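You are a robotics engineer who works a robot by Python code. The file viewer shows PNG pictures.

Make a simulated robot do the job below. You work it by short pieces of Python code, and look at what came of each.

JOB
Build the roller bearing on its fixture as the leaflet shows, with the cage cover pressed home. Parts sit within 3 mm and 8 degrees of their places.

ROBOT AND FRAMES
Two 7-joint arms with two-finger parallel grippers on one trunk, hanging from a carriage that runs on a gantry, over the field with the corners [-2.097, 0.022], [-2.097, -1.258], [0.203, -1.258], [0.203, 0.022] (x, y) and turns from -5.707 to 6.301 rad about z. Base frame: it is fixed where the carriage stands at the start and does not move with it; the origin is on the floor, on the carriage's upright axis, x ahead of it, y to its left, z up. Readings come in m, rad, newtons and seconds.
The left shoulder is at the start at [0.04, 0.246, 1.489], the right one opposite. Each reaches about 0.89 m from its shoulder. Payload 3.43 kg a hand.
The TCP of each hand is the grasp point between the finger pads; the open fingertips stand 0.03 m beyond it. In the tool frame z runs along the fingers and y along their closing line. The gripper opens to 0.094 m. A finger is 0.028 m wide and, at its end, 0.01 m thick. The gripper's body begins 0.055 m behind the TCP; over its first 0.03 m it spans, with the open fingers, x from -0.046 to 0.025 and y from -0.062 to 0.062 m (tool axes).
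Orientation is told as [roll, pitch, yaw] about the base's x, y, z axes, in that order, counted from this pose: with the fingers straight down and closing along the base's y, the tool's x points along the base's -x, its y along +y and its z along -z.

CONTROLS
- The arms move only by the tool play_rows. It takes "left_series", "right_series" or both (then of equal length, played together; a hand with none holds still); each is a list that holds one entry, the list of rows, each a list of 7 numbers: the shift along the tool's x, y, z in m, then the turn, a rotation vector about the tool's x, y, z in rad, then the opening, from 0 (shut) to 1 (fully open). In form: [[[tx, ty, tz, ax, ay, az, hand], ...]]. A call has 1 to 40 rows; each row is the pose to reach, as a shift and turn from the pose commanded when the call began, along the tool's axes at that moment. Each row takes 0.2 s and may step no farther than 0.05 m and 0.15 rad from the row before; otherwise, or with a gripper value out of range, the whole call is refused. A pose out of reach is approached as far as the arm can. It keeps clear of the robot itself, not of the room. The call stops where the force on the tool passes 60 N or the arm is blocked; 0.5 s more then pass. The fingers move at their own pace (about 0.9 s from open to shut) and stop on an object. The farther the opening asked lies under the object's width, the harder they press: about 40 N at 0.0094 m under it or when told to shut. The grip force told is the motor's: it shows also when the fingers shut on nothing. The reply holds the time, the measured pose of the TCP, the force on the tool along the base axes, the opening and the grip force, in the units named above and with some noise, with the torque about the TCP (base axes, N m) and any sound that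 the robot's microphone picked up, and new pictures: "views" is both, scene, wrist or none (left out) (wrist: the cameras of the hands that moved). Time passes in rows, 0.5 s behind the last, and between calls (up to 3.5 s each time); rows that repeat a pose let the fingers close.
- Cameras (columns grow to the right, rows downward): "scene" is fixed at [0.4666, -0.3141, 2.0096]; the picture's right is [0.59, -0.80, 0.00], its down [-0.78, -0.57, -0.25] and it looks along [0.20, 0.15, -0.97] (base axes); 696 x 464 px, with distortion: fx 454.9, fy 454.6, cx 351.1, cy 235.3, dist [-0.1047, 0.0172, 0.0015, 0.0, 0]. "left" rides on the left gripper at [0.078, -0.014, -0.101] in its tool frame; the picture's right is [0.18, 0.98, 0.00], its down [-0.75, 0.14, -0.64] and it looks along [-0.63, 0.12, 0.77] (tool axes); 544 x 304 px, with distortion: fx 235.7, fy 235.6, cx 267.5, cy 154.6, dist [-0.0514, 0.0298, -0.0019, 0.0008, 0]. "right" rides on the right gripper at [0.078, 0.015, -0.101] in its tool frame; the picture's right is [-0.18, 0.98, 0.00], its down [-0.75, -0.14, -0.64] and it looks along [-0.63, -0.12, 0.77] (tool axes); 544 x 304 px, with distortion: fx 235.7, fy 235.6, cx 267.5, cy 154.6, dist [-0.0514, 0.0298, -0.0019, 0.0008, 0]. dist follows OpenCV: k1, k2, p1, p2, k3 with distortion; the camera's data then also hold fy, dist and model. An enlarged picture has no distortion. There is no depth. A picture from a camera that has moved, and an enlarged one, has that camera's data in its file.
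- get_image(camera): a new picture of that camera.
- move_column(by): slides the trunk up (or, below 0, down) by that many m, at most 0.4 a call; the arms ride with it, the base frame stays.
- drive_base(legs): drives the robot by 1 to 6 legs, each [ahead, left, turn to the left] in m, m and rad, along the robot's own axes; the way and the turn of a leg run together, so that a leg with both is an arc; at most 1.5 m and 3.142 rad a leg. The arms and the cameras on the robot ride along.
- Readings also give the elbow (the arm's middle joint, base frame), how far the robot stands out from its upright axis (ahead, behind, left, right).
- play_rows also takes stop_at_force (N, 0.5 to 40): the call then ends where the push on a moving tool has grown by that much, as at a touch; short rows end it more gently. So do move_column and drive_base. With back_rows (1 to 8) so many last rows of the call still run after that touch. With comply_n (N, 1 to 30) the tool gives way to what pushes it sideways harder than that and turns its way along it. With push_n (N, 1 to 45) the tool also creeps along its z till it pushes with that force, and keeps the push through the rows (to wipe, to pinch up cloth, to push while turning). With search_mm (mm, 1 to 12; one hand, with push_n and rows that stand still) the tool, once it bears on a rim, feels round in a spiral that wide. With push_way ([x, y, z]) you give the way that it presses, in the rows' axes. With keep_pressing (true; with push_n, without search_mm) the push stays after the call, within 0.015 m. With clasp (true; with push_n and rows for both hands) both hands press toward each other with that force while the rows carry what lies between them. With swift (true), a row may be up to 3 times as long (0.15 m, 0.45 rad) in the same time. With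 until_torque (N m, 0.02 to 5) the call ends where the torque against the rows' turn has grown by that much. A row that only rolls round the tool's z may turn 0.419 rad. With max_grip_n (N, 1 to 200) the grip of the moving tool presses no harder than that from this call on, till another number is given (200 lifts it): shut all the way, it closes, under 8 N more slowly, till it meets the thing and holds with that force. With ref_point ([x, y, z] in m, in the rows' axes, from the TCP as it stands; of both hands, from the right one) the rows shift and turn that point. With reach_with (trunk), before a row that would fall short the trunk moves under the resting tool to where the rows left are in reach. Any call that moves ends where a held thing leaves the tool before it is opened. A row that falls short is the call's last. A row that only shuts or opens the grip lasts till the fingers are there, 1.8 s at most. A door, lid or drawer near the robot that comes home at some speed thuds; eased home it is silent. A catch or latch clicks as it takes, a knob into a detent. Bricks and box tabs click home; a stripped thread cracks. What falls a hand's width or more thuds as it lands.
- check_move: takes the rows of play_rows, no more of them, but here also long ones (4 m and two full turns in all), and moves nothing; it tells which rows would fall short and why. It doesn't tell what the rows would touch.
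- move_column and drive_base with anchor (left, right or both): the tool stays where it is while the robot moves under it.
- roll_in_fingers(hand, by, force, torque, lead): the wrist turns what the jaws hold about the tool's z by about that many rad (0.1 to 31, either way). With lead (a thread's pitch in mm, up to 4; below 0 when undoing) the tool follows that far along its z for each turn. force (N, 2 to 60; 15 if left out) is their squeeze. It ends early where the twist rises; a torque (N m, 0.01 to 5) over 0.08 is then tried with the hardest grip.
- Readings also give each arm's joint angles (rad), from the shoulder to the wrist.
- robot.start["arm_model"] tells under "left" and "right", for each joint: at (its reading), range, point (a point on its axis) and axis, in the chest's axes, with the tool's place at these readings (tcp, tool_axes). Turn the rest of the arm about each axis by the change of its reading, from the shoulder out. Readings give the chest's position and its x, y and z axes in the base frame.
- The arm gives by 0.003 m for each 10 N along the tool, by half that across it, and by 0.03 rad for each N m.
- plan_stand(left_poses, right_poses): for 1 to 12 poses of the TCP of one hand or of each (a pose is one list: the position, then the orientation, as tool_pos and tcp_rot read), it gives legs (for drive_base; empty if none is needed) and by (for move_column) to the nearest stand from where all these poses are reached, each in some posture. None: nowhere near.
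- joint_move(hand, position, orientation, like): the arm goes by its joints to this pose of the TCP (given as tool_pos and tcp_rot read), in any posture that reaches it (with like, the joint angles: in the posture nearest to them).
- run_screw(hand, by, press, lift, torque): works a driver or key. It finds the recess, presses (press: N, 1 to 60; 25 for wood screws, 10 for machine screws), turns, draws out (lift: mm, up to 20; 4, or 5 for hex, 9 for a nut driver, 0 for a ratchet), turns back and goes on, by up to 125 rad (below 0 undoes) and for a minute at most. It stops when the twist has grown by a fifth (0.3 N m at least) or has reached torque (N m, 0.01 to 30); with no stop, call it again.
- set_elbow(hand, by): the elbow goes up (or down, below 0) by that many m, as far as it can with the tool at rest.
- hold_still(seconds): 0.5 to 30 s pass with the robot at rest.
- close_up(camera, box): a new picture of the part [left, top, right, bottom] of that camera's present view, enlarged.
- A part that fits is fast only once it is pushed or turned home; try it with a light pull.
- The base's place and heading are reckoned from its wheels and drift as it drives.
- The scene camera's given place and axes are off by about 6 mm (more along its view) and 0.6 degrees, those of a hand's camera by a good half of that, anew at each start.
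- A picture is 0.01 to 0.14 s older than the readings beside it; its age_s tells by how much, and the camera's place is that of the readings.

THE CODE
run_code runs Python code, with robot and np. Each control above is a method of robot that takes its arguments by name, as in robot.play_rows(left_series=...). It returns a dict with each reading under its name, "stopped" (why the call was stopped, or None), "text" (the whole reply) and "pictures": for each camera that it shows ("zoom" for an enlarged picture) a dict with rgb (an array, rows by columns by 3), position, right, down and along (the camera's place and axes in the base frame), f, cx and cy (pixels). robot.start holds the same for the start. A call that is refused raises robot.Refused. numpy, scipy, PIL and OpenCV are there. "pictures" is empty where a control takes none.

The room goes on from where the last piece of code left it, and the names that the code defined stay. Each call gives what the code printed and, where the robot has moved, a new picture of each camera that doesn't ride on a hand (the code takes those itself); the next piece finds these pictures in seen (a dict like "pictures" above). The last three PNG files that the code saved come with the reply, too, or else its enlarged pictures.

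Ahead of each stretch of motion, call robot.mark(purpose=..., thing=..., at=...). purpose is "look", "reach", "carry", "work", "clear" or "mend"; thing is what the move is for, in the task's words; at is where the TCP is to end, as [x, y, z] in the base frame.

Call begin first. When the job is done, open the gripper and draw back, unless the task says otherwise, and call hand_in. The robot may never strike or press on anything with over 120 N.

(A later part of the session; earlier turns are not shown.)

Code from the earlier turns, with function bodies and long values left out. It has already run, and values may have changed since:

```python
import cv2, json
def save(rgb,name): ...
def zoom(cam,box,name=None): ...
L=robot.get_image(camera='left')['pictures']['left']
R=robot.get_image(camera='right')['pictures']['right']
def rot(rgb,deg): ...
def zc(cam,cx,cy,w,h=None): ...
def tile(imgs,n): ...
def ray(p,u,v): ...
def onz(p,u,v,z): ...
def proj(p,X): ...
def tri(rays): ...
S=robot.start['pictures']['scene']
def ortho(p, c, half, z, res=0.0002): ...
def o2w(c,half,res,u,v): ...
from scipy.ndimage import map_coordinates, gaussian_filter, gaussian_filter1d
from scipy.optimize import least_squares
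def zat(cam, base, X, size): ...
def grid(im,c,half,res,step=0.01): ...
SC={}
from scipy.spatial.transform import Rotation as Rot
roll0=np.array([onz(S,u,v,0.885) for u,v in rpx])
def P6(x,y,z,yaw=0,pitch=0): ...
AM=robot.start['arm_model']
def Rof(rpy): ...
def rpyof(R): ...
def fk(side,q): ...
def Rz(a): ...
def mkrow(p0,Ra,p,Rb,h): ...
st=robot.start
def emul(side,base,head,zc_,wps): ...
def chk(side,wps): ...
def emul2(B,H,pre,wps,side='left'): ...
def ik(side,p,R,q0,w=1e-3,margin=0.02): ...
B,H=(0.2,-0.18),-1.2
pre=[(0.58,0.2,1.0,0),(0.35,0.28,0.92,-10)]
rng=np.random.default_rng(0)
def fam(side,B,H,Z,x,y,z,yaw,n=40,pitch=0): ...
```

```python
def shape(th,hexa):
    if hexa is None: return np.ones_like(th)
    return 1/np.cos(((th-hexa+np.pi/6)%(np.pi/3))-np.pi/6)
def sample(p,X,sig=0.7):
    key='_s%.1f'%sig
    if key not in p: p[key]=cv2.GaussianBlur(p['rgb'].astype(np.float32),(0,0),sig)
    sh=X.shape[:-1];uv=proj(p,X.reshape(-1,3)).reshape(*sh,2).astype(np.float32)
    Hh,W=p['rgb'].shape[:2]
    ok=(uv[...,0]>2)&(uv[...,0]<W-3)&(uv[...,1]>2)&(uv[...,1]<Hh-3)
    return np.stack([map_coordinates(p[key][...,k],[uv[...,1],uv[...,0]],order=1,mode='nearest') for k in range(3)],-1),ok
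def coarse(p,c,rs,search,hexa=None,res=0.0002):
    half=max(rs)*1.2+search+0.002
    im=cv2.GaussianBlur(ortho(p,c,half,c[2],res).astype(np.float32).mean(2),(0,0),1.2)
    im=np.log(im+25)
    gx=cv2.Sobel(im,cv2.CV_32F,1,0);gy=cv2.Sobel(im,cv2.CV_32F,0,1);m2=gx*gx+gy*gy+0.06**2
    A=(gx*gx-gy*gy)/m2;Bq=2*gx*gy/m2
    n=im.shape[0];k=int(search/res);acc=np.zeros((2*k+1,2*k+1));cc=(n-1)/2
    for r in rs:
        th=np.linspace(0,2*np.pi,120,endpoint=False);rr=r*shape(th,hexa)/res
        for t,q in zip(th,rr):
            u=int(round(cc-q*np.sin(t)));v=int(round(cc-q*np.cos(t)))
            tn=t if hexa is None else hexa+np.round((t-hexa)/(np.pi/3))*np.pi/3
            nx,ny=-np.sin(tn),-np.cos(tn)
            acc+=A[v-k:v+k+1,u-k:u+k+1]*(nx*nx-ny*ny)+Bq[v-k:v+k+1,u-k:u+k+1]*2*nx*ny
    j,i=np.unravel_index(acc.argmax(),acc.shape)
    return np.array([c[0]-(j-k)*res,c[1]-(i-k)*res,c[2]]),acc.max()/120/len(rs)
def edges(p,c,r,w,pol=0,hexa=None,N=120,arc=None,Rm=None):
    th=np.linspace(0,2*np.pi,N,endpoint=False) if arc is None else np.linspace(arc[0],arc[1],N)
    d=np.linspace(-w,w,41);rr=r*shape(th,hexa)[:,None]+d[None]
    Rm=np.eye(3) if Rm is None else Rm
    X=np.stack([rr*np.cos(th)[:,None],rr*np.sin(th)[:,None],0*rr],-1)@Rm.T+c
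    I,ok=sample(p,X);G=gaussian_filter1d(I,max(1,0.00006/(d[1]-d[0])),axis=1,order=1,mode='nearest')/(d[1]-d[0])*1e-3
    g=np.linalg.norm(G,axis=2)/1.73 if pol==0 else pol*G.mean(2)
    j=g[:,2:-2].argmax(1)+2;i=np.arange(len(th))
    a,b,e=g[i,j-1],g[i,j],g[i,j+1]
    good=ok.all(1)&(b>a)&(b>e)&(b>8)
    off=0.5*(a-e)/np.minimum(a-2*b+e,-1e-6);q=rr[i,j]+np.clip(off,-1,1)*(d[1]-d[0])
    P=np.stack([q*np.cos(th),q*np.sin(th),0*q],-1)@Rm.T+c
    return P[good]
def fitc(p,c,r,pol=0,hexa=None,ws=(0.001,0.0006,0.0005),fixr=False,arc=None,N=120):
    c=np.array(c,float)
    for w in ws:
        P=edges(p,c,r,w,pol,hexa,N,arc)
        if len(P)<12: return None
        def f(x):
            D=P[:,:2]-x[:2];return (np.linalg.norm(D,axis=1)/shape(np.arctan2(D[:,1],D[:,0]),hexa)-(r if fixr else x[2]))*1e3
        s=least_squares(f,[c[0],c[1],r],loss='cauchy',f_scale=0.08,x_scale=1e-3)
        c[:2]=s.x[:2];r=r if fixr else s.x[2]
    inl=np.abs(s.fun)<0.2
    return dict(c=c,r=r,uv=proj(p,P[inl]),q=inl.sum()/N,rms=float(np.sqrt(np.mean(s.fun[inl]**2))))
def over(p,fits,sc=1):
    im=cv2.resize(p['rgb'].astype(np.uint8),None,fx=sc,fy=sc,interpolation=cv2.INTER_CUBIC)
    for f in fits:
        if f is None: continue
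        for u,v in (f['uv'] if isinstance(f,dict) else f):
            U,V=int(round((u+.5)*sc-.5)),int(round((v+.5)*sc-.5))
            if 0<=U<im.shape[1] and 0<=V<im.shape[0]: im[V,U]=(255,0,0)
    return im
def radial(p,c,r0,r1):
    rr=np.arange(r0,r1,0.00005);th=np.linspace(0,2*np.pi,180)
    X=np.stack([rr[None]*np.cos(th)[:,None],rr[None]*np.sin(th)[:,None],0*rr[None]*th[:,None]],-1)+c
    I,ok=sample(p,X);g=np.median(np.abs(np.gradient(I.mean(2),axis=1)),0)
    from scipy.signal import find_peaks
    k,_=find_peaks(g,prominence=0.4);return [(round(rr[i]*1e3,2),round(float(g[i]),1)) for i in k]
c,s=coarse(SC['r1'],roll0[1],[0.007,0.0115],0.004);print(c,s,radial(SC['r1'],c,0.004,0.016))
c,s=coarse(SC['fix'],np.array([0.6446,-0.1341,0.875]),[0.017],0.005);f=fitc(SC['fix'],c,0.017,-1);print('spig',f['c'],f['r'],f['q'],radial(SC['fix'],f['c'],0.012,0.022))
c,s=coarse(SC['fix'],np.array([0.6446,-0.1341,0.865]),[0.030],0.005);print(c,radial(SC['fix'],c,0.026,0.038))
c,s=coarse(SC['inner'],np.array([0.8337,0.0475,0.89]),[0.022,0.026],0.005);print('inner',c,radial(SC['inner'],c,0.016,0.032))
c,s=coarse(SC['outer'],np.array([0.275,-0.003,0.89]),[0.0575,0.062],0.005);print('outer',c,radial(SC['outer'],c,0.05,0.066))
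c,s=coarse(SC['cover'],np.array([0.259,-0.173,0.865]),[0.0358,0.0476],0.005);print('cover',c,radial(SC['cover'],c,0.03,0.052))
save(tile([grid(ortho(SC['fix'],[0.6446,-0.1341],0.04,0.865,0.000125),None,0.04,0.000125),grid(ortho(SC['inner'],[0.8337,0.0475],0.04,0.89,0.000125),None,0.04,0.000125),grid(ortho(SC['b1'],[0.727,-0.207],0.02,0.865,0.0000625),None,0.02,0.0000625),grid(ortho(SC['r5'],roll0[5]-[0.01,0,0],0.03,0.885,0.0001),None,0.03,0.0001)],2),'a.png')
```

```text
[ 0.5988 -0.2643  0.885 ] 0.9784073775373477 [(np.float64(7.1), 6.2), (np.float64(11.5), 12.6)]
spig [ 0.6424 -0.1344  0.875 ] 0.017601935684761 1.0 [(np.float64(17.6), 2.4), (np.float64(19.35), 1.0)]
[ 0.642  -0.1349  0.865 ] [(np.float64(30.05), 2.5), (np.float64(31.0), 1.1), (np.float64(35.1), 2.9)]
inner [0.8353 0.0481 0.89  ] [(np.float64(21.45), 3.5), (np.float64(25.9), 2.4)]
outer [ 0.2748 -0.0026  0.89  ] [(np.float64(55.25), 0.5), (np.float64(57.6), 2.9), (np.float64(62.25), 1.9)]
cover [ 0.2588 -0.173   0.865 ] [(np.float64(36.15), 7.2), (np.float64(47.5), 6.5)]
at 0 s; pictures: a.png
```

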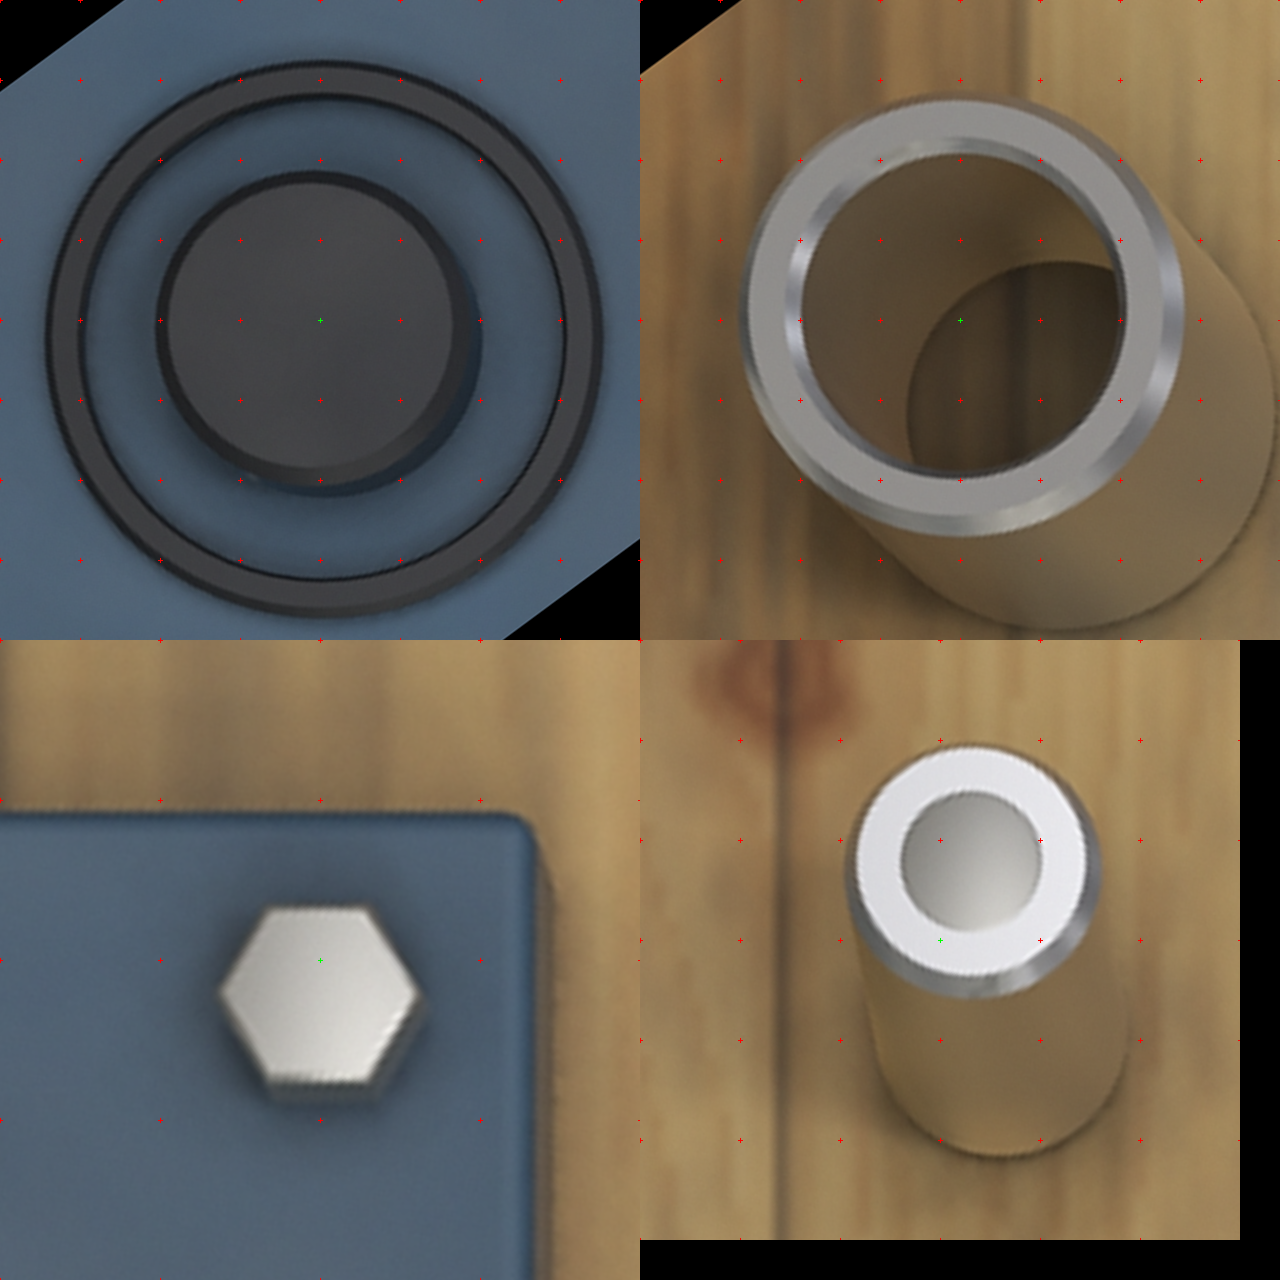

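```python
LM={}
def addlm(n,c,g,rs,r,pol,hexa=None): LM[n]=dict(c=np.array(c,float),g=g,rs=rs,r=r,pol=pol,hexa=hexa,live=True)
for i in range(8): addlm('r%d'%i,roll0[i],'roll',[0.007,0.0115],0.007,0)
for i,(x,y) in enumerate([(0.725,-0.061),(0.725,-0.207),(0.56,-0.207),(0.56,-0.061)]): addlm('b%d'%i,[x,y,0.866],'bolt',[0.0054],0.0054,-1,0.0)
addlm('spig',[0.6424,-0.1344,0.875],'spig',[0.0176],0.0176,0)
addlm('inner',[0.8353,0.0481,0.89],'inner',[0.02145,0.0259],0.0259,0)
addlm('outer',[0.2748,-0.0026,0.89],'outer',[0.0576,0.06225],0.0576,0)
addlm('cover',[0.2588,-0.173,0.865],'cover',[0.03615,0.0475],0.0475,0)
k=0
for x in (0.832,0.891,0.951,1.011):
    for y in (-0.13,-0.20): addlm('t%d'%k,[x,y,0.86],'tray',[0.0148],0.0148,0);k+=1
cg=np.array([0.4641,-0.1409])
for k in range(8):
    a=np.radians(-5.2+45*k);addlm('p%d'%k,[cg[0]+0.0415*np.cos(a),cg[1]+0.0415*np.sin(a),0.891],'pin',[0.0016],0.0016,0)
def Rc(p): return np.array([p['right'],p['down'],p['along']],float).T
def ortn(M):
    U,_,V=np.linalg.svd(M);return U@V
CAL={c:np.zeros(6) for c in('scene','left','right')}
def corr(p,cam,extra=None):
    R=ortn(Rc(p));x=CAL[cam]+(0 if extra is None else extra);q=dict(p)
    q['position']=np.array(p['position'])+R@x[:3];R2=R@Rot.from_rotvec(x[3:]).as_matrix()
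    q['right'],q['down'],q['along']=R2.T;return q
VIEWS={};OBS=[]
def measure(vid,cam,p,n,search=0.004,pre=False,store=True,minq=0.55,extra=None):
    l=LM[n];q=corr(p,cam,extra)
    c,s=coarse(q,l['c'],l['rs'],search,l['hexa'],res=0.0001 if l['r']<0.003 else 0.0002)
    f=fitc(q,c,l['r'],l['pol'],l['hexa'],ws=(0.0007,0.0005,0.0004))
    if f is None: return None
    f['s']=s;f['ok']=f['q']>minq and s>0.3
    if f['ok'] and store:
        VIEWS.setdefault(vid,dict(cam=cam,pos=np.array(p['position'],float),R=ortn(Rc(p)),pre=pre))
        d=Rc(q).T@(f['c']-q['position'])
        OBS[:]=[o for o in OBS if not(o[0]==vid and o[1]==n)]
        OBS.append((vid,n,d/np.linalg.norm(d),f['r']/np.linalg.norm(d)))
    return f
def crop(p,f,c,r,sz=200):
    uv=proj(p,c)[0];d=np.linalg.norm(c-p['position']);h=max(1.5*r,0.006)*p['f']/d*1.2
    M=np.array([[sz/2/h,0,sz/2-uv[0]*sz/2/h],[0,sz/2/h,sz/2-uv[1]*sz/2/h]])
    im=cv2.warpAffine(p['rgb'].astype(np.uint8),M,(sz,sz),flags=cv2.INTER_CUBIC)
    if f is not None:
        for u,v in f['uv'][::2]@M[:,:2].T+M[:,2]:
            if 0<=u<sz-.5 and 0<=v<sz-.5: im[int(round(v)),int(round(u))]=(255,0,0)
    return im
ims=[]
for n in LM:
    key={'spig':'fix'}.get(n,n)
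    if n[0]=='t': key='tray0' if int(n[1])<4 else 'tray1'
    if n[0]=='p': SC[n]=zat('scene',S,LM[n]['c'],0.05)
    f=measure('S','scene',SC[key],n,0.002 if n[0]=='p' else 0.004,minq=0.4)
    print(n,f['c'],round(f['r']*1e3,2),round(f['q'],2),round(f['s'],2));LM[n]['c']=f['c']
    ims.append(crop(SC[key],f,f['c'],max(LM[n]['rs'])))
save(tile(ims,7),'a.png')
ims=[];PRE={}
for cam,base,names in (('left',L,['r0','r6','r7','b0','b1','inner','t0','t1','t3']),('right',R,['r0','r1','b3'])):
    for n in names:
        p=zat(cam,base,LM[n]['c'],max(0.06,3.2*max(LM[n]['rs'])));PRE[cam,n]=p
        f=measure(cam+'0',cam,p,n,0.012,pre=True,minq=0.4)
        print(cam,n,None if f is None else (f['c']-LM[n]['c'],round(f['r']*1e3,2),round(f['q'],2),round(f['s'],2)))
        ims.append(crop(p,f,LM[n]['c'] if f is None else f['c'],max(LM[n]['rs'])))
save(tile(ims,6),'b.png')
```

```text
r0 [0.6559 0.0326 0.885 ] 7.14 0.94 0.82
r1 [ 0.5987 -0.2643  0.885 ] 7.12 1.0 0.98
r2 [ 0.8191 -0.0457  0.885 ] 7.12 0.97 0.85
r3 [1.0065 0.0388 0.885 ] 7.12 0.92 0.8
r4 [ 0.9972 -0.0243  0.885 ] 7.11 0.95 0.81
r5 [ 1.0941 -0.2091  0.885 ] 7.1 0.98 0.98
r6 [ 0.9186 -0.2772  0.885 ] 7.09 1.0 0.98
r7 [ 0.8488 -0.2887  0.885 ] 7.08 1.0 0.98
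b0 [ 0.7247 -0.0625  0.866 ] 5.39 0.98 0.96
b1 [ 0.7246 -0.207   0.866 ] 5.29 0.98 0.97
b2 [ 0.56   -0.2064  0.866 ] 5.28 1.0 0.97
b3 [ 0.5603 -0.0617  0.866 ] 5.38 1.0 0.96
spig [ 0.6423 -0.1344  0.875 ] 17.6 1.0 0.98
inner [0.8352 0.048  0.89  ] 25.93 0.96 0.87
outer [ 0.2747 -0.0026  0.89  ] 57.58 0.93 0.89
cover [ 0.2587 -0.1731  0.865 ] 47.55 0.94 0.99
t0 [ 0.8305 -0.1313  0.86  ] 15.12 0.78 0.94
t1 [ 0.8304 -0.2011  0.86  ] 15.14 0.82 0.94
t2 [ 0.8902 -0.1315  0.86  ] 15.08 0.8 0.95
t3 [ 0.8902 -0.2013  0.86  ] 15.12 0.81 0.91
t4 [ 0.9499 -0.1317  0.86  ] 15.03 0.83 0.96
t5 [ 0.9499 -0.2013  0.86  ] 15.06 0.78 0.91
t6 [ 1.0094 -0.1319  0.86  ] 15.0 0.84 0.95
t7 [ 1.0094 -0.2015  0.86  ] 15.04 0.81 0.93
p0 [ 0.5051 -0.1453  0.891 ] 1.61 0.83 0.84
p1 [ 0.496  -0.1151  0.891 ] 1.53 0.74 0.77
p2 [ 0.468  -0.1004  0.891 ] 1.52 0.82 0.78
p3 [ 0.4378 -0.1097  0.891 ] 1.45 0.77 0.75
p4 [ 0.423  -0.1379  0.891 ] 1.57 0.77 0.82
p5 [ 0.4322 -0.168   0.891 ] 1.5 0.75 0.89
p6 [ 0.4602 -0.1827  0.891 ] 1.49 0.73 0.89
p7 [ 0.4905 -0.1733  0.891 ] 1.55 0.82 0.87
left r0 (array([-0.0018,  0.0093,  0.    ]), np.float64(7.25), np.float64(0.91), np.float64(0.94))
left r6 (array([0.004 , 0.0035, 0.    ]), np.float64(7.25), np.float64(0.94), np.float64(0.74))
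Traceback (most recent call last):
  File "code16", line 57, in <module>
    p=zat(cam,base,LM[n]['c'],max(0.06,3.2*max(LM[n]['rs'])));PRE[cam,n]=p
  File "code7", line 10, in zat
    return zoom(cam,[uv[0]-h*asp/2,uv[1]-h/2,uv[0]+h*asp/2,uv[1]+h/2])
  File "code1", line 7, in zoom
    r=robot.close_up(camera=cam,box=box)
Refused: -17.61227688086532 is not a number from 0 to 544
at 0 s; pictures: a.png
```

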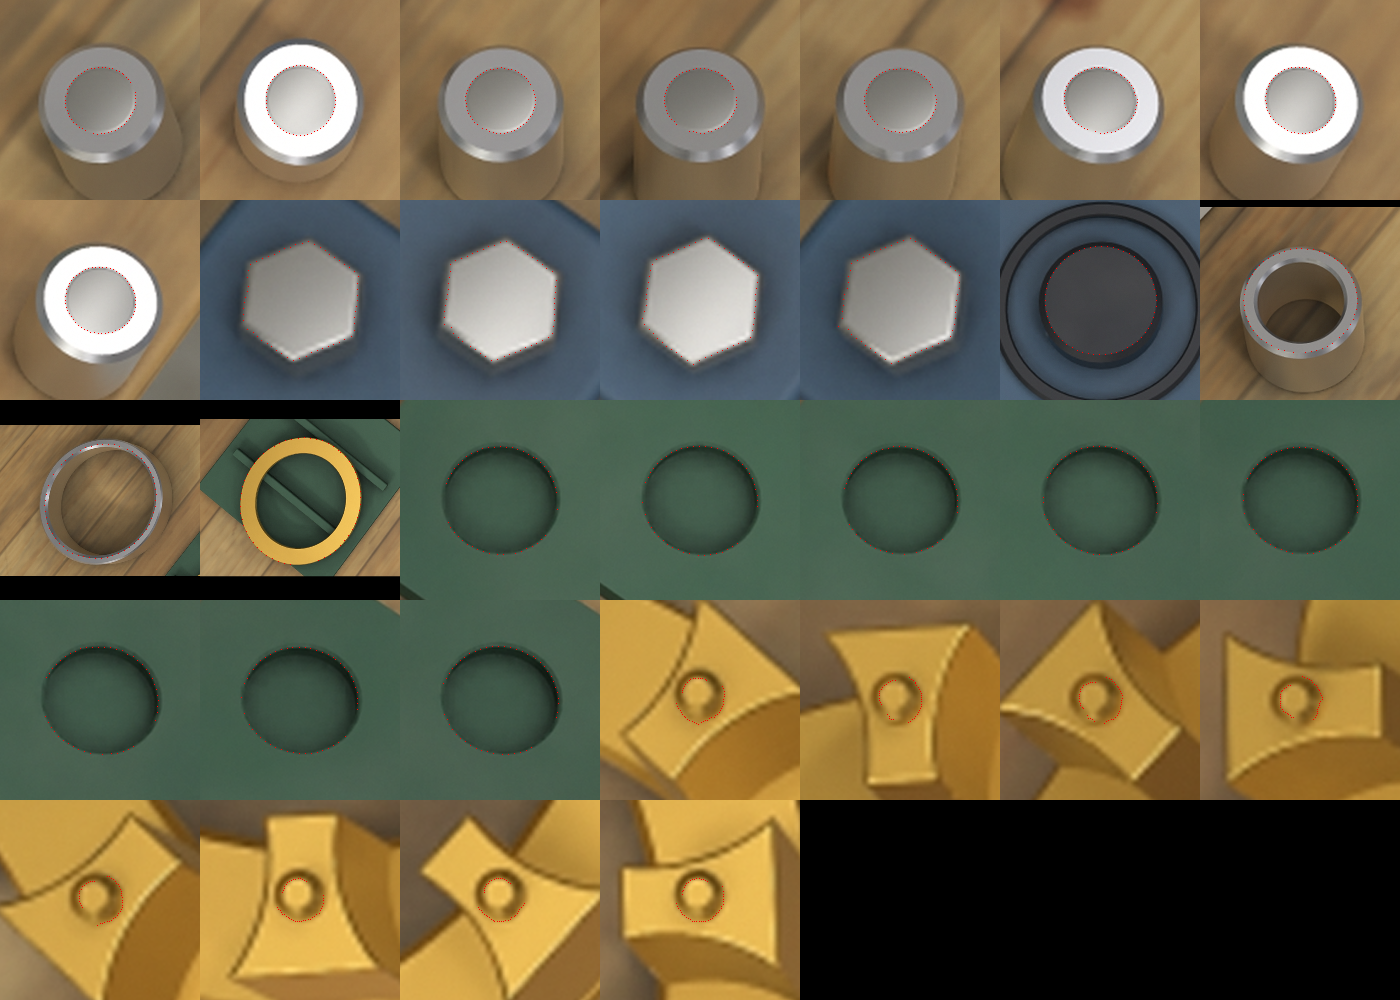

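```python
def zat(cam,base,X,size,maxz=None):
    X=np.array(X,float);b=corr(base,cam);uv=proj(b,X)[0]
    d=(X-np.array(b['position']))@np.array(b['along'])
    W,Hh=(696,464) if cam=='scene' else (544,304)
    h=min(size*base['f']/d,Hh);h=max(h,Hh/14);w=h*W/Hh
    l=float(np.clip(uv[0]-w/2,0,W-w));t=float(np.clip(uv[1]-h/2,0,Hh-h))
    return zoom(cam,[l,t,min(W,l+w),min(Hh,t+h)])
OBS[:]=[o for o in OBS if o[1][0]!='p']
PIN={n:LM.pop(n) for n in list(LM) if n[0]=='p'}
ims=[];PRE={}
for cam,base,names in (('left',L,['r0','r6','r7','b0','b1','inner','t0','t1','t3']),('right',R,['r0','r1','b3'])):
    for n in names:
        p=zat(cam,base,LM[n]['c'],max(0.06,3.2*max(LM[n]['rs'])));PRE[cam,n]=p
        f=measure(cam+'0',cam,p,n,0.014,pre=True,minq=0.4)
        print(cam,n,None if f is None else (f['c']-LM[n]['c'],'%.2f q%.2f s%.2f'%(f['r']*1e3,f['q'],f['s'])))
        ims.append(crop(corr(p,cam),f,LM[n]['c'] if f is None else f['c'],max(LM[n]['rs'])))
save(tile(ims,6),'b.png')
ODO=np.zeros(3);VX={};DRIVEN=False;EXTRA=[]
def ba(verbose=True):
    global ODO
    names=sorted({o[1] for o in OBS});groups=sorted({LM[n]['g'] for n in names});vids=[v for v in VIEWS if VIEWS[v]['cam']!='scene' and any(o[0]==v for o in OBS)]
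    cams=['scene','left','right']
    x0=np.r_[np.concatenate([CAL[c] for c in cams]),ODO,[np.mean([LM[n]['c'][2] for n in names if LM[n]['g']==g]) for g in groups],np.concatenate([LM[n]['c'][:2] for n in names]),np.zeros(6*len(vids))]
    ig=21;il=ig+len(groups);iv=il+2*len(names)
    oc=np.array([cams.index(VIEWS[o[0]]['cam']) for o in OBS]);ov=np.array([vids.index(o[0]) if o[0] in vids else len(vids) for o in OBS])
    ol=np.array([names.index(o[1]) for o in OBS]);og=np.array([groups.index(LM[o[1]]['g']) for o in OBS])
    oR=np.array([VIEWS[o[0]]['R'] for o in OBS]);oP=np.array([VIEWS[o[0]]['pos'] for o in OBS]);oD=np.array([o[2] for o in OBS]);opre=np.array([VIEWS[o[0]]['pre'] for o in OBS])
    sig=np.array([0.00015 if LM[o[1]]['g'] in('tray','cover','bolt') else 0.0001 for o in OBS])
    def ro(x):
        C=x[:18].reshape(3,6)[oc]+np.r_[x[iv:],np.zeros(6)].reshape(-1,6)[ov]
        P=oP+np.einsum('nij,nj->ni',oR,C[:,:3]);D=np.einsum('nij,nj->ni',oR,Rot.from_rotvec(C[:,3:]).apply(oD))
        X=np.c_[x[il:iv].reshape(-1,2)[ol],x[ig:il][og]]
        X[opre]=(X[opre]-[0.2,-0.18,0])@Rz(x[20]).T+[0.2+x[18],-0.18+x[19],0]
        return np.cross(X-P,D)
    def f(x):
        r=ro(x)/sig[:,None];n=np.linalg.norm(r,axis=1,keepdims=True)+1e-9
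        r=r/n*np.sqrt(9*np.log1p(n*n/9))
        pri=np.r_[x[:6]/np.r_[[0.008]*3,[0.012]*3],x[6:12]/np.r_[[0.003]*3,[0.006]*3],x[12:18]/np.r_[[0.003]*3,[0.006]*3],x[18:21]/(np.array([0.008,0.008,0.02]) if DRIVEN else 1e-5),(x[iv:].reshape(-1,6)/np.r_[[0.00025]*3,[0.0008]*3]).ravel()]
        ex=[e(x) for e in EXTRA]
        return np.concatenate([r.ravel(),pri]+ex)
    s=least_squares(f,x0,x_scale=1e-3,method='lm');x=s.x
    sd=np.sqrt(np.diag(np.linalg.inv(s.jac.T@s.jac)))
    for i,c in enumerate(cams): CAL[c]=x[6*i:6*i+6].copy()
    ODO=x[18:21].copy()
    for i,n in enumerate(names): LM[n]['c']=np.r_[x[il+2*i:il+2*i+2],x[ig+groups.index(LM[n]['g'])]];LM[n]['sd']=sd[il+2*i:il+2*i+2]
    for i,v in enumerate(vids): VX[v]=x[iv+6*i:iv+6*i+6].copy()
    e=np.linalg.norm(ro(x),axis=1)*1e3
    print('BA n',len(e),'median mm %.3f'%np.median(e),'bad',[(OBS[i][0],OBS[i][1],round(float(e[i]),2)) for i in np.where(e>0.35)[0]])
    print(' left',CAL['left']*1e3,'sd',sd[6:12]*1e3);print(' spig',LM['spig']['c']*1e3,LM['spig']['sd']*1e3)
    if verbose:
        print(' scene',CAL['scene']*1e3,'odo',ODO*1e3)
        print(' z',{g:'%.4f+-%.4f'%(x[ig+i],sd[ig+i]) for i,g in enumerate(groups)})
# weak priors for heights seen by one camera only
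Z0={g:np.mean([l['c'][2] for l in LM.values() if l['g']==g]) for g in {l['g'] for l in LM.values()}}
def zprior(x):
    groups=sorted({LM[o[1]]['g'] for o in OBS});zr=x[21+groups.index('roll')]-Z0['roll']
    return np.array([(x[21+i]-Z0.get(g,0.9)-zr)/0.01 for i,g in enumerate(groups)])
EXTRA.append(zprior)
ba()
for n in LM: print(n,LM[n]['c'])
```

```text
left r0 (array([-0.0018,  0.0094,  0.    ]), '7.28 q0.92 s0.94')
left r6 (array([0.004 , 0.0035, 0.    ]), '7.25 q0.93 s0.75')
left r7 (array([0.0026, 0.0025, 0.    ]), '7.26 q1.00 s0.96')
left b0 (array([0.0018, 0.0015, 0.    ]), '5.47 q0.97 s0.97')
left b1 (array([ 0.0016, -0.0039,  0.    ]), '5.52 q0.93 s0.96')
left inner (array([0.0053, 0.0082, 0.    ]), '26.83 q0.97 s0.59')
left t0 (array([0.0034, 0.005 , 0.    ]), '15.30 q0.87 s0.67')
left t1 (array([0.0034, 0.0031, 0.    ]), '15.27 q0.95 s0.69')
left t3 (array([0.0046, 0.0036, 0.    ]), '15.23 q0.86 s0.74')
right r0 (array([0.0023, 0.0092, 0.    ]), '7.20 q0.84 s0.86')
right r1 (array([0.0011, 0.003 , 0.    ]), '7.20 q0.99 s0.93')
right b3 (array([0.0034, 0.0101, 0.    ]), '5.69 q1.00 s0.92')
BA n 36 median mm 0.021 bad []
 left [-2.0532 -0.6482  1.2576 -2.9098 -1.7906 -1.2873] sd [2.639  2.3427 2.3793 2.5511 2.9275 3.2703]
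 spig [ 640.3944 -126.9204  881.7956] [3.2136 2.8695]
 scene [ -1.8292  10.6777 -10.506   13.2526  -4.53    -1.4869] odo [-0. -0. -0.]
 z {'bolt': '0.8807+-0.0038', 'cover': '0.8718+-0.0107', 'inner': '0.9014+-0.0037', 'outer': '0.8968+-0.0107', 'roll': '0.8918+-0.0038', 'spig': '0.8818+-0.0107', 'tray': '0.8688+-0.0039'}
r0 [0.6538 0.0413 0.8918]
r1 [ 0.5966 -0.2576  0.8918]
r2 [ 0.8183 -0.0369  0.8918]
r3 [1.0078 0.0493 0.8918]
r4 [ 0.9982 -0.0145  0.8918]
r5 [ 1.0956 -0.2005  0.8918]
r6 [ 0.9182 -0.2696  0.8918]
r7 [ 0.8479 -0.2814  0.8918]
b0 [ 0.7214 -0.056   0.8807]
b1 [ 0.7213 -0.2003  0.8807]
b2 [ 0.5572 -0.2003  0.8807]
b3 [ 0.5572 -0.0559  0.8807]
spig [ 0.6404 -0.1269  0.8818]
inner [0.833  0.0562 0.9014]
outer [0.2712 0.0039 0.8968]
cover [ 0.2562 -0.167   0.8718]
t0 [ 0.8293 -0.1232  0.8688]
t1 [ 0.8292 -0.1933  0.8688]
t2 [ 0.8893 -0.1232  0.8688]
t3 [ 0.8892 -0.1933  0.8688]
t4 [ 0.9494 -0.1231  0.8688]
t5 [ 0.9492 -0.1932  0.8688]
t6 [ 1.0094 -0.1231  0.8688]
t7 [ 1.0092 -0.1931  0.8688]
at 0 s; pictures: b.png
```

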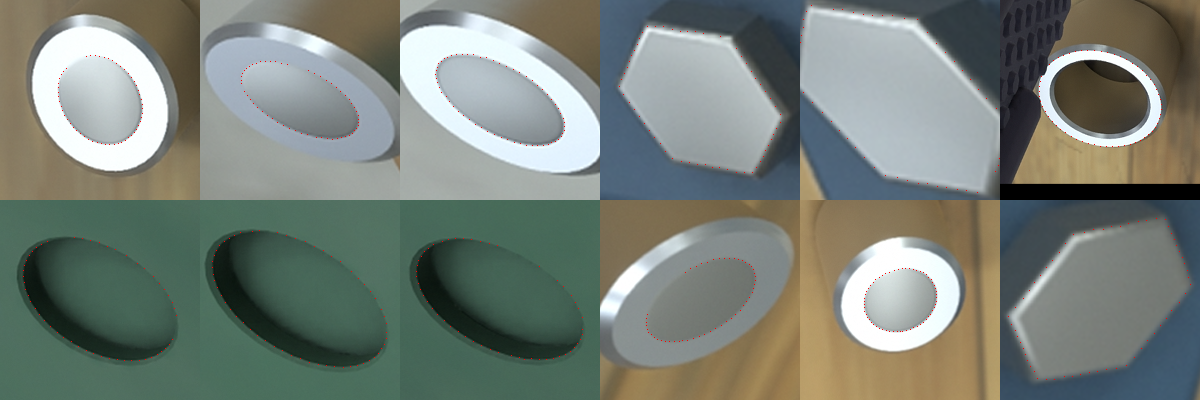

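```python
def ikup(p,R,q0):
    rg=np.array(AM['left']['range']);lo=rg[:,0]+0.05;hi=rg[:,1]-0.05
    def f(q):
        pp,RR,_=fk('left',q)
        return np.r_[pp-p,0.3*Rot.from_matrix(RR@R.T).as_rotvec(),0.002*q[4],0.001*q[0],0.0002*(q-q0)]
    s=least_squares(f,np.clip(q0,lo+.01,hi-.01),bounds=(lo,hi));return s.x,np.linalg.norm(s.fun[:6])
B,H=(0.2,-0.09),-1.5
q0=np.array([0,1.3,-1.5,2.0,0,-0.8,1.0])
for nm,x,y,z,yaw,Z in [('cage hov',0.503,-0.138,0.98,-95,1.4886),('cage',0.503,-0.138,0.908,-95,1.4886),('fix',0.68,-0.143,0.95,-112,1.4886),('fix in',0.6,-0.127,0.97,-90,1.4886),('r1',0.597,-0.258,0.904,-90,1.4886),('r0',0.654,0.041,0.904,-135,1.4886),('r6',0.918,-0.27,0.904,-90,1.4886),('r3',1.008,0.049,0.904,-90,1.40),('r4',0.998,-0.0145,0.904,-90,1.42),('r5',1.0956,-0.2,0.904,-90,1.30),('r5',1.0956,-0.2,0.904,-90,1.26),('cover',0.298,-0.167,0.9,-90,1.4886),('cover h',0.298,-0.167,0.96,-90,1.4886),('outer',0.33,0.004,0.905,-90,1.4886),('outer h',0.33,0.004,0.97,-90,1.4886)]:
    q,e=ikup(Rz(-H)@np.array([x-B[0],y-B[1],z-Z]),Rz(-H)@Rof([0,0,np.radians(yaw)]),q0)
    print(nm,np.round(q,2),round(e,4),np.round(Rz(H)@fk('left',q)[2][3]+[*B,Z],2))
```

```text
cage hov [ 0.1   1.4  -1.51  2.36 -0.27 -0.94  1.63] 0.0 [ 0.78 -0.1   1.4 ]
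cage [ 0.07  1.24 -1.53  2.13 -0.17 -0.88  1.53] 0.0 [ 0.76 -0.1   1.35]
fix [-0.04  1.64 -1.37  2.04 -0.18 -0.39  1.2 ] 0.0 [ 0.79 -0.09  1.48]
fix in [-0.01  1.6  -1.45  2.24 -0.13 -0.63  1.58] 0.0 [ 0.79 -0.09  1.47]
r1 [ 0.43  1.3  -1.51  1.93 -0.58 -0.55  1.81] 0.0 [ 0.77 -0.14  1.38]
r0 [-0.24  1.42 -1.77  1.84  0.48 -0.39  0.56] 0.0 [ 0.78 -0.06  1.41]
r6 [ 0.83  1.32 -1.99  1.04 -0.44  0.31  1.47] 0.0 [ 0.77 -0.16  1.4 ]
r3 [-0.74  1.46 -1.27  0.82  0.54  0.59  1.78] 0.0 [ 0.78 -0.05  1.34]
r4 [-0.15  1.53 -1.68  0.97  0.3   0.54  1.66] 0.0 [ 0.78 -0.08  1.38]
r5 [ 1.25  1.37 -2.52  0.47 -0.57  0.96  1.19] 0.0001 [ 0.78 -0.16  1.25]
r5 [-0.95  1.81 -0.58  0.76 -0.05  0.96  1.66] 0.0 [ 0.79 -0.16  1.28]
cover [-0.21  0.64 -1.23  2.01 -0.01 -1.34  1.24] 0.0 [ 0.62 -0.05  1.2 ]
cover h [-0.23  0.68 -1.22  2.2   0.01 -1.49  1.21] 0.0 [ 0.63 -0.05  1.21]
outer [-1.1   0.36 -0.76  1.98  0.76 -0.76  0.02] 0.0 [0.53 0.17 1.32]
outer h [-1.1   0.47 -0.95  2.18  1.07 -0.8  -0.13] 0.0 [0.56 0.17 1.33]
at 0 s; pictures: none, as the robot has not moved
```

```python
def arcpts(r,z,th,c=(0,0)):
    th=np.asarray(th,float);n=np.stack([np.cos(th),np.sin(th),0*th],-1)
    return n*r+[c[0],c[1],z],n
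CG=dict(ri=0.0360,ro=0.0469,Rp=0.0415,rp=0.0134,h=0.034,bi=0.0358,bo=0.0473)
def cage_model(g=None,parts='tb'):
    # origin: middle of the post tops
    g=g or CG;P=[];N=[];T=[]
    for k in range(8):
        Rk=Rz(k*np.pi/4);pp=[];nn=[]
        if 't' in parts:
            for t in np.linspace(-0.0016,0.0016,5): pp.append([g['ri'],t,0]);nn.append([-1,0,0]);T.append('ri')
            for t in np.linspace(-0.004,0.004,9): pp.append([g['ro'],t,0]);nn.append([1,0,0]);T.append('ro')
            for s in (1,-1):
                c=g['Rp']*np.array([np.cos(np.pi/8),s*np.sin(np.pi/8)])
                a,b=arcpts(g['rp'],0,-s*np.radians(np.linspace(95,56,9)),c);pp+=list(a);nn+=list(b);T+=['rp']*9
        if 'b' in parts:
            a,b=arcpts(g['bi'],-g['h'],np.radians(np.linspace(9,36,9)));pp+=list(a);nn+=list(b);T+=['bi']*9
            a,b=arcpts(g['bo'],-g['h'],np.radians(np.linspace(9,36,9)));pp+=list(a);nn+=list(b);T+=['bo']*9
        P.append(np.array(pp)@Rk.T);N.append(np.array(nn,float)@Rk.T)
    return np.concatenate(P),np.concatenate(N),np.array(T)
def findedge(p,P,N,w,thr=10):
    d=np.linspace(-w,w,41);X=P[:,None]+N[:,None]*d[None,:,None]
    I,ok=sample(p,X);G=gaussian_filter1d(I,max(1,0.00006/(d[1]-d[0])),axis=1,order=1,mode='nearest')/(d[1]-d[0])*1e-3
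    g=np.linalg.norm(G,axis=2)/1.73
    j=(g*np.exp(-0.5*(d/w)**2))[:,2:-2].argmax(1)+2;i=np.arange(len(P))
    for _ in range(3): j=np.clip(j+(g[i,j+1]>g[i,j]).astype(int)-(g[i,j-1]>g[i,j]).astype(int),1,39)
    a,b,e=g[i,j-1],g[i,j],g[i,j+1];good=ok.all(1)&(b>=a)&(b>=e)&(b>thr)
    off=np.clip(0.5*(a-e)/np.minimum(a-2*b+e,-1e-6),-1,1)
    return P+N*(d[j]+off*(d[1]-d[0]))[:,None],good
def pose6(x): return Rot.from_rotvec([x[3],x[4],0]).as_matrix()@Rz(x[5])
def fitmodel(pics,fn,x0,sd,ws=(0.0015,0.001,0.0006,0.0004),thr=10):
    # fn(x)->P,N in world ; sd prior widths
    x0=np.array(x0,float);x=x0.copy();sd=np.array(sd,float)
    for w in ws:
        P,N=fn(x)[:2];E=[]
        for p in pics:
            Q,g=findedge(p,P,N,w,thr);D=Q[g]-p['position'];E.append((np.where(g)[0],D/np.linalg.norm(D,axis=1,keepdims=True),np.array(p['position']),Q[g]))
        def res(x):
            m=fn(x);P,N=m[:2];out=[]
            Tn=m[2] if len(m)>2 else np.cross([0,0,1],N)
            for i,D,o,_ in E:
                n=np.cross(Tn[i],D);n/=np.linalg.norm(n,axis=1,keepdims=True)
                out.append(((P[i]-o)*n).sum(1))
            return np.concatenate(out)*1e3
        sc=max(0.1,w*250)
        def f(x):
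            r=res(x);return np.r_[np.sign(r)*np.sqrt(np.log1p((r/sc)**2))*0.5,(x-x0)/sd]
        s=least_squares(f,x,x_scale=sd);x=s.x
    r=res(x);inl=np.abs(r)<0.2;uv=[];k=0
    for p,(i,D,o,Q) in zip(pics,E):
        m=inl[k:k+len(i)];k+=len(i);uv.append(proj(p,Q[m]) if m.any() else np.zeros((0,2)))
    return dict(x=x,sd=np.sqrt(np.diag(np.linalg.inv(s.jac.T@s.jac))),n=int(inl.sum()),tot=len(P),uv=uv,r=r,idx=np.concatenate([e[0] for e in E]))
def cagefn(parts='tb'):
    P,N,_=cage_model(None,parts);T=np.cross([0,0,1],N)
    def fn(x):
        Rm=pose6(x);return P@Rm.T+x[:3],N@Rm.T,T@Rm.T
    return fn
q=corr(SC['cage'],'scene')
c0=onz(q,*proj(SC['cage'],[0.4641,-0.1412,0.891])[0],0.898)
keys=list(CG)
def fnfree(x):
    P,N,_=cage_model(dict(zip(keys,x[6:])));Rm=pose6(x);return P@Rm.T+x[:3],N@Rm.T
F=fitmodel([q],fnfree,np.r_[c0,0,0,np.radians(-5.2),[CG[k] for k in keys]],[.003,.003,1e-6,1e-6,1e-6,.05]+[.001]*4+[.005,.001,.001])
print(F['x'][:6],np.degrees(F['x'][5]),dict(zip(keys,np.round(F['x'][6:]*1e3,2))),F['n'],F['tot'])
save(over(q,[proj(q,fnfree(F['x'])[0])],2),'a.png')
cage0=F['x'][:6].copy()
save(tile([zoom('left',[140,60,230,150])['rgb'],zoom('left',[310,90,400,180])['rgb'],zoom('left',[60,60,460,230])['rgb'],zc('scene',225,155,70)['rgb']],2),'b.png')
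```

```text
[ 0.4614 -0.1349  0.898   0.      0.     -0.0859] -4.924204557026573 {'ri': np.float64(35.82), 'ro': np.float64(46.53), 'Rp': np.float64(41.41), 'rp': np.float64(13.65), 'h': np.float64(30.94), 'bi': np.float64(36.1), 'bo': np.float64(46.94)} 388 400
at 0 s; pictures: a.png, b.png
```

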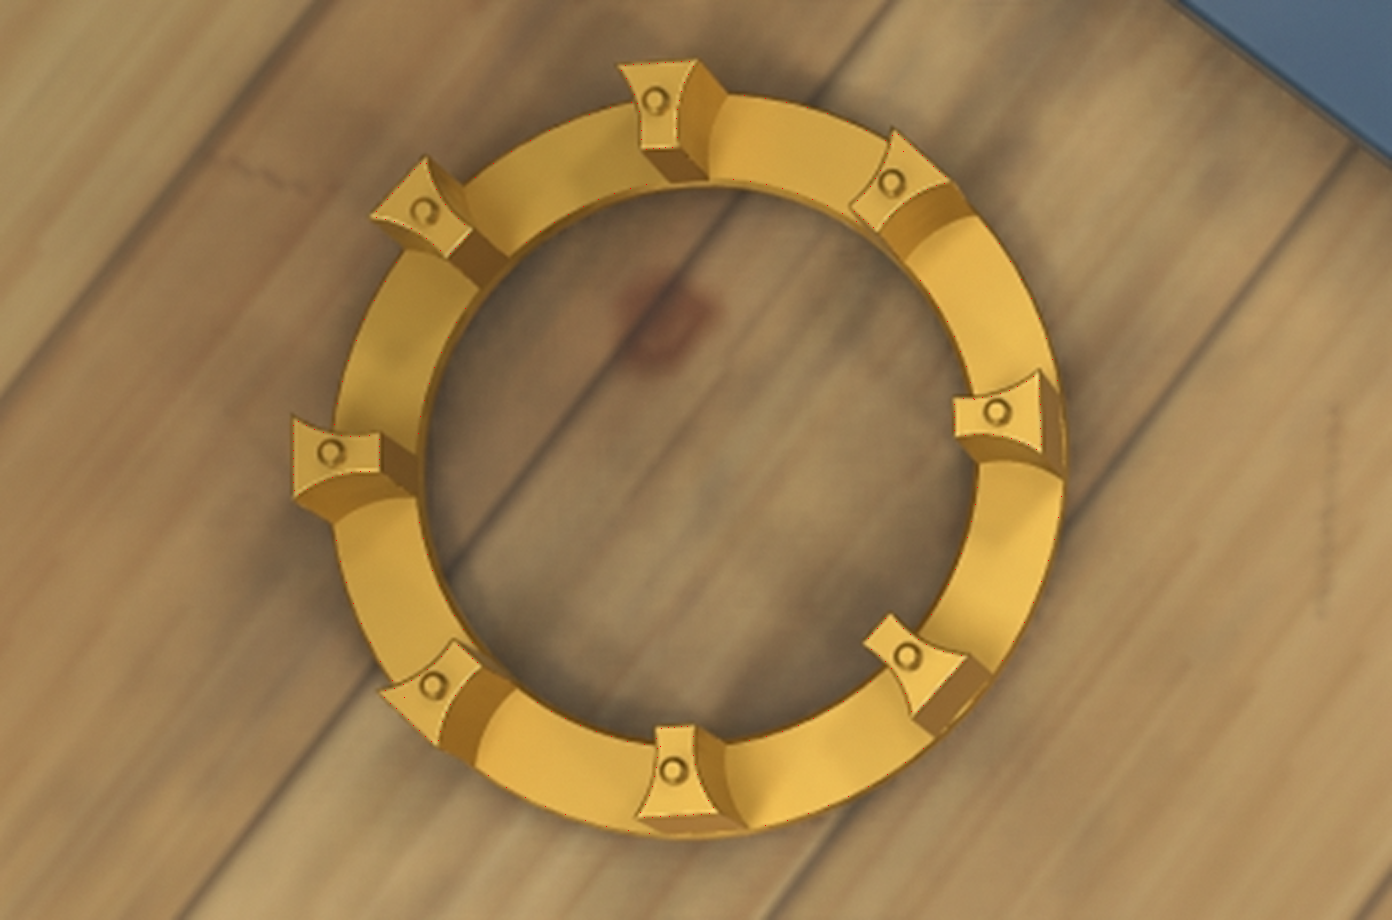

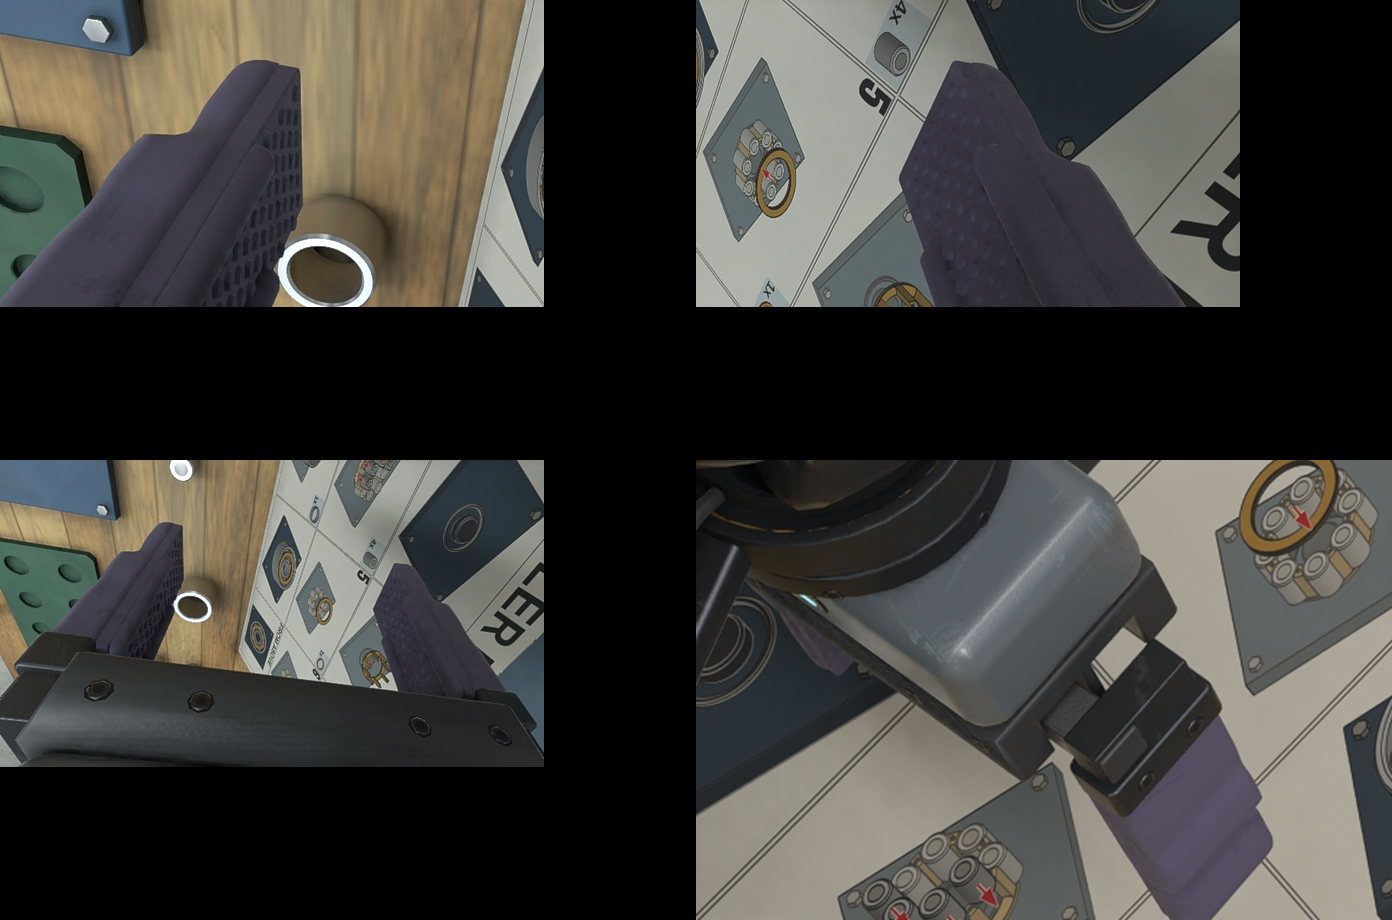

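```python
CG.update(dict(zip(keys,F['x'][6:])))
fa=zoom('left',[165,70,215,130]);fb=zoom('left',[320,100,370,160])
save(tile([over(fa,[],2),over(fb,[],2)],1),'a.png')
p0=np.array(st['left_tool_pos']);Ra=Rof(st['left_tcp_rot'])
print('cam in tool',Ra.T@(L['position']-p0),'\n',(Ra.T@Rc(L)).T)
al=np.array([-0.078,0.0145,0.0]);
za=zoom('left',[140,60,230,150]);zb=zoom('left',[310,90,400,180])
for p,uv in ((za,(299,68)),(za,(301,210)),(zb,(257,62)),(zb,(203,180))):
    o,d=ray(corr(p,'left'),*uv);o=Ra.T@(o-p0);d=Ra.T@d;print((o+d*(0.03-o[2])/d[2])*1e3)
for p,uv,y in ((za,(270,150),-0.047),(zb,(277,150),0.047),(za,(278,272),-0.047),(zb,(224,253),0.047)):
    o,d=ray(corr(p,'left'),*uv);o=Ra.T@(o-p0);d=Ra.T@d;print('step',(o+d*(y-o[1])/d[1])*1e3)
```

```text
cam in tool [ 0.0769 -0.0126 -0.1013] 
 [[ 0.1826  0.9832 -0.0005]
 [-0.7548  0.1399 -0.6409]
 [-0.6301  0.1173  0.7676]]
[ 16.1975 -47.2759  30.    ]
[-12.2939 -47.4718  30.    ]
[15.5725 49.0508 30.    ]
[-11.9418  49.2052  30.    ]
step [ 11.1861 -47.      10.4033]
step [12.3305 47.      6.0217]
step [-13.3803 -47.      11.5852]
step [-10.4002  47.       5.721 ]
at 0 s; pictures: a.png
```

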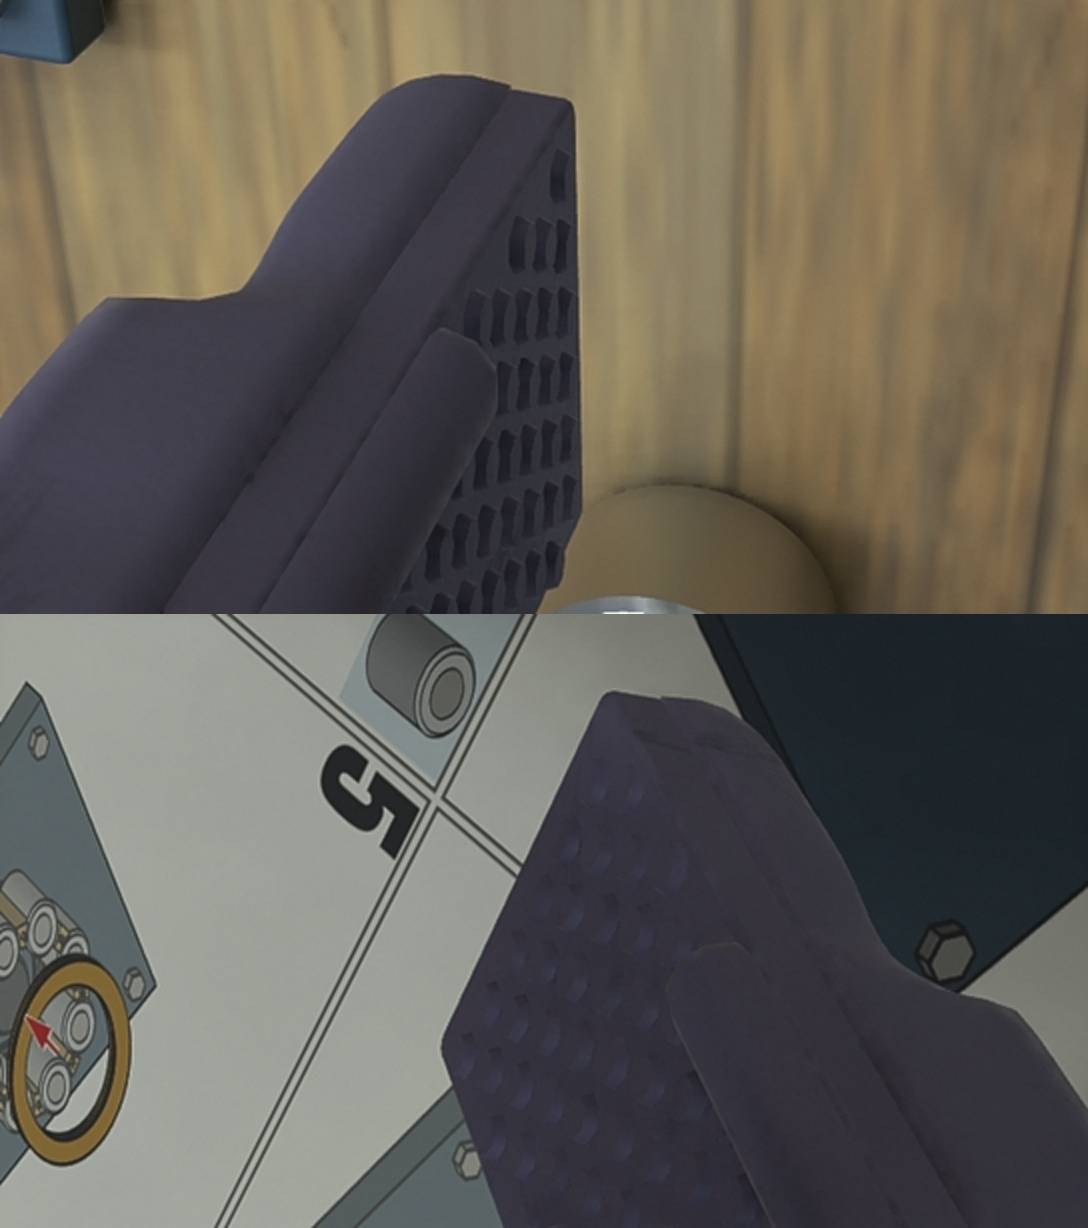

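```python
def show(r,extra=True):
    global last
    last=r
    print('pos',r['left_tool_pos'],'rot',r['left_tcp_rot'],'F',r['left_ft_force'],'T',r['left_wrist_torque'],'w',r['left_grip_width'],r['left_finger_force'],'stop',r['stopped'])
    if extra:
        print('  q',r['left_joint angles'],'elb',r['left_elbow'],'chest',r['chest position'],'t',r['clock'])
    for ln in r['text'].split('\n'):
        if not ln.startswith(('left_','right_','clock','trunk travel','robot x','stands out','chest')): print('  >>',ln)
    return r
th=-1.5;V=np.array([[np.sin(th),-(1-np.cos(th))],[1-np.cos(th),np.sin(th)]])/th
v=np.linalg.solve(V,[0.197,-0.10]);print(v)
# path of the arc, for the track limits
for s in np.linspace(0.1,1,10):
    t=th*s;print(np.array([[np.sin(t),-(1-np.cos(t))],[1-np.cos(t),np.sin(t)]])/th@v,end=' ')
a0=cage0[5];gc=cage0[:3]+0.0412*np.array([np.cos(a0),np.sin(a0),0]);gc[2]=0.907
robot.mark(purpose='reach',thing='cage',at=gc.tolist())
r=show(robot.drive_base(legs=[[float(v[0]),float(v[1]),th]]));DRIVEN=True
print(r['robot x, y, heading'],r['right_tool_pos'],r['chest axes'])
save(robot.get_image(camera='right')['pictures']['right']['rgb'],'r.png')
```

```text
[0.2336 0.0672]
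[0.0238 0.005 ] [0.048  0.0063] [0.0722 0.004 ] [ 0.0958 -0.0019] [ 0.1182 -0.0112] [ 0.139  -0.0238] [ 0.1576 -0.0394] [ 0.1737 -0.0575] [ 0.187  -0.0779] [ 0.197 -0.1  ] pos [0.3817, -0.7157, 1.1562] rot [0.001, 0.0, -1.513] F [0.3, 0.8, -0.2] T [-0.01, -0.01, -0.01] w 0.0939 0.0 stop None
  q [0.7, -0.14, -0.024, 1.213, -0.262, -1.93, 0.356] elb [0.4101, -0.3651, 1.2493] chest [0.1971, -0.101, 1.489] t 4.2
  >> cut short: leg 1
[0.1946, -0.0996, -1.512] [-0.0969, -0.5653, 1.1677] [[0.0576, -0.9983, 0.0001], [0.9983, 0.0576, 0.0], [0.0, 0.0001, 1.0]]
at 4 s; pictures: scene, r.png
```

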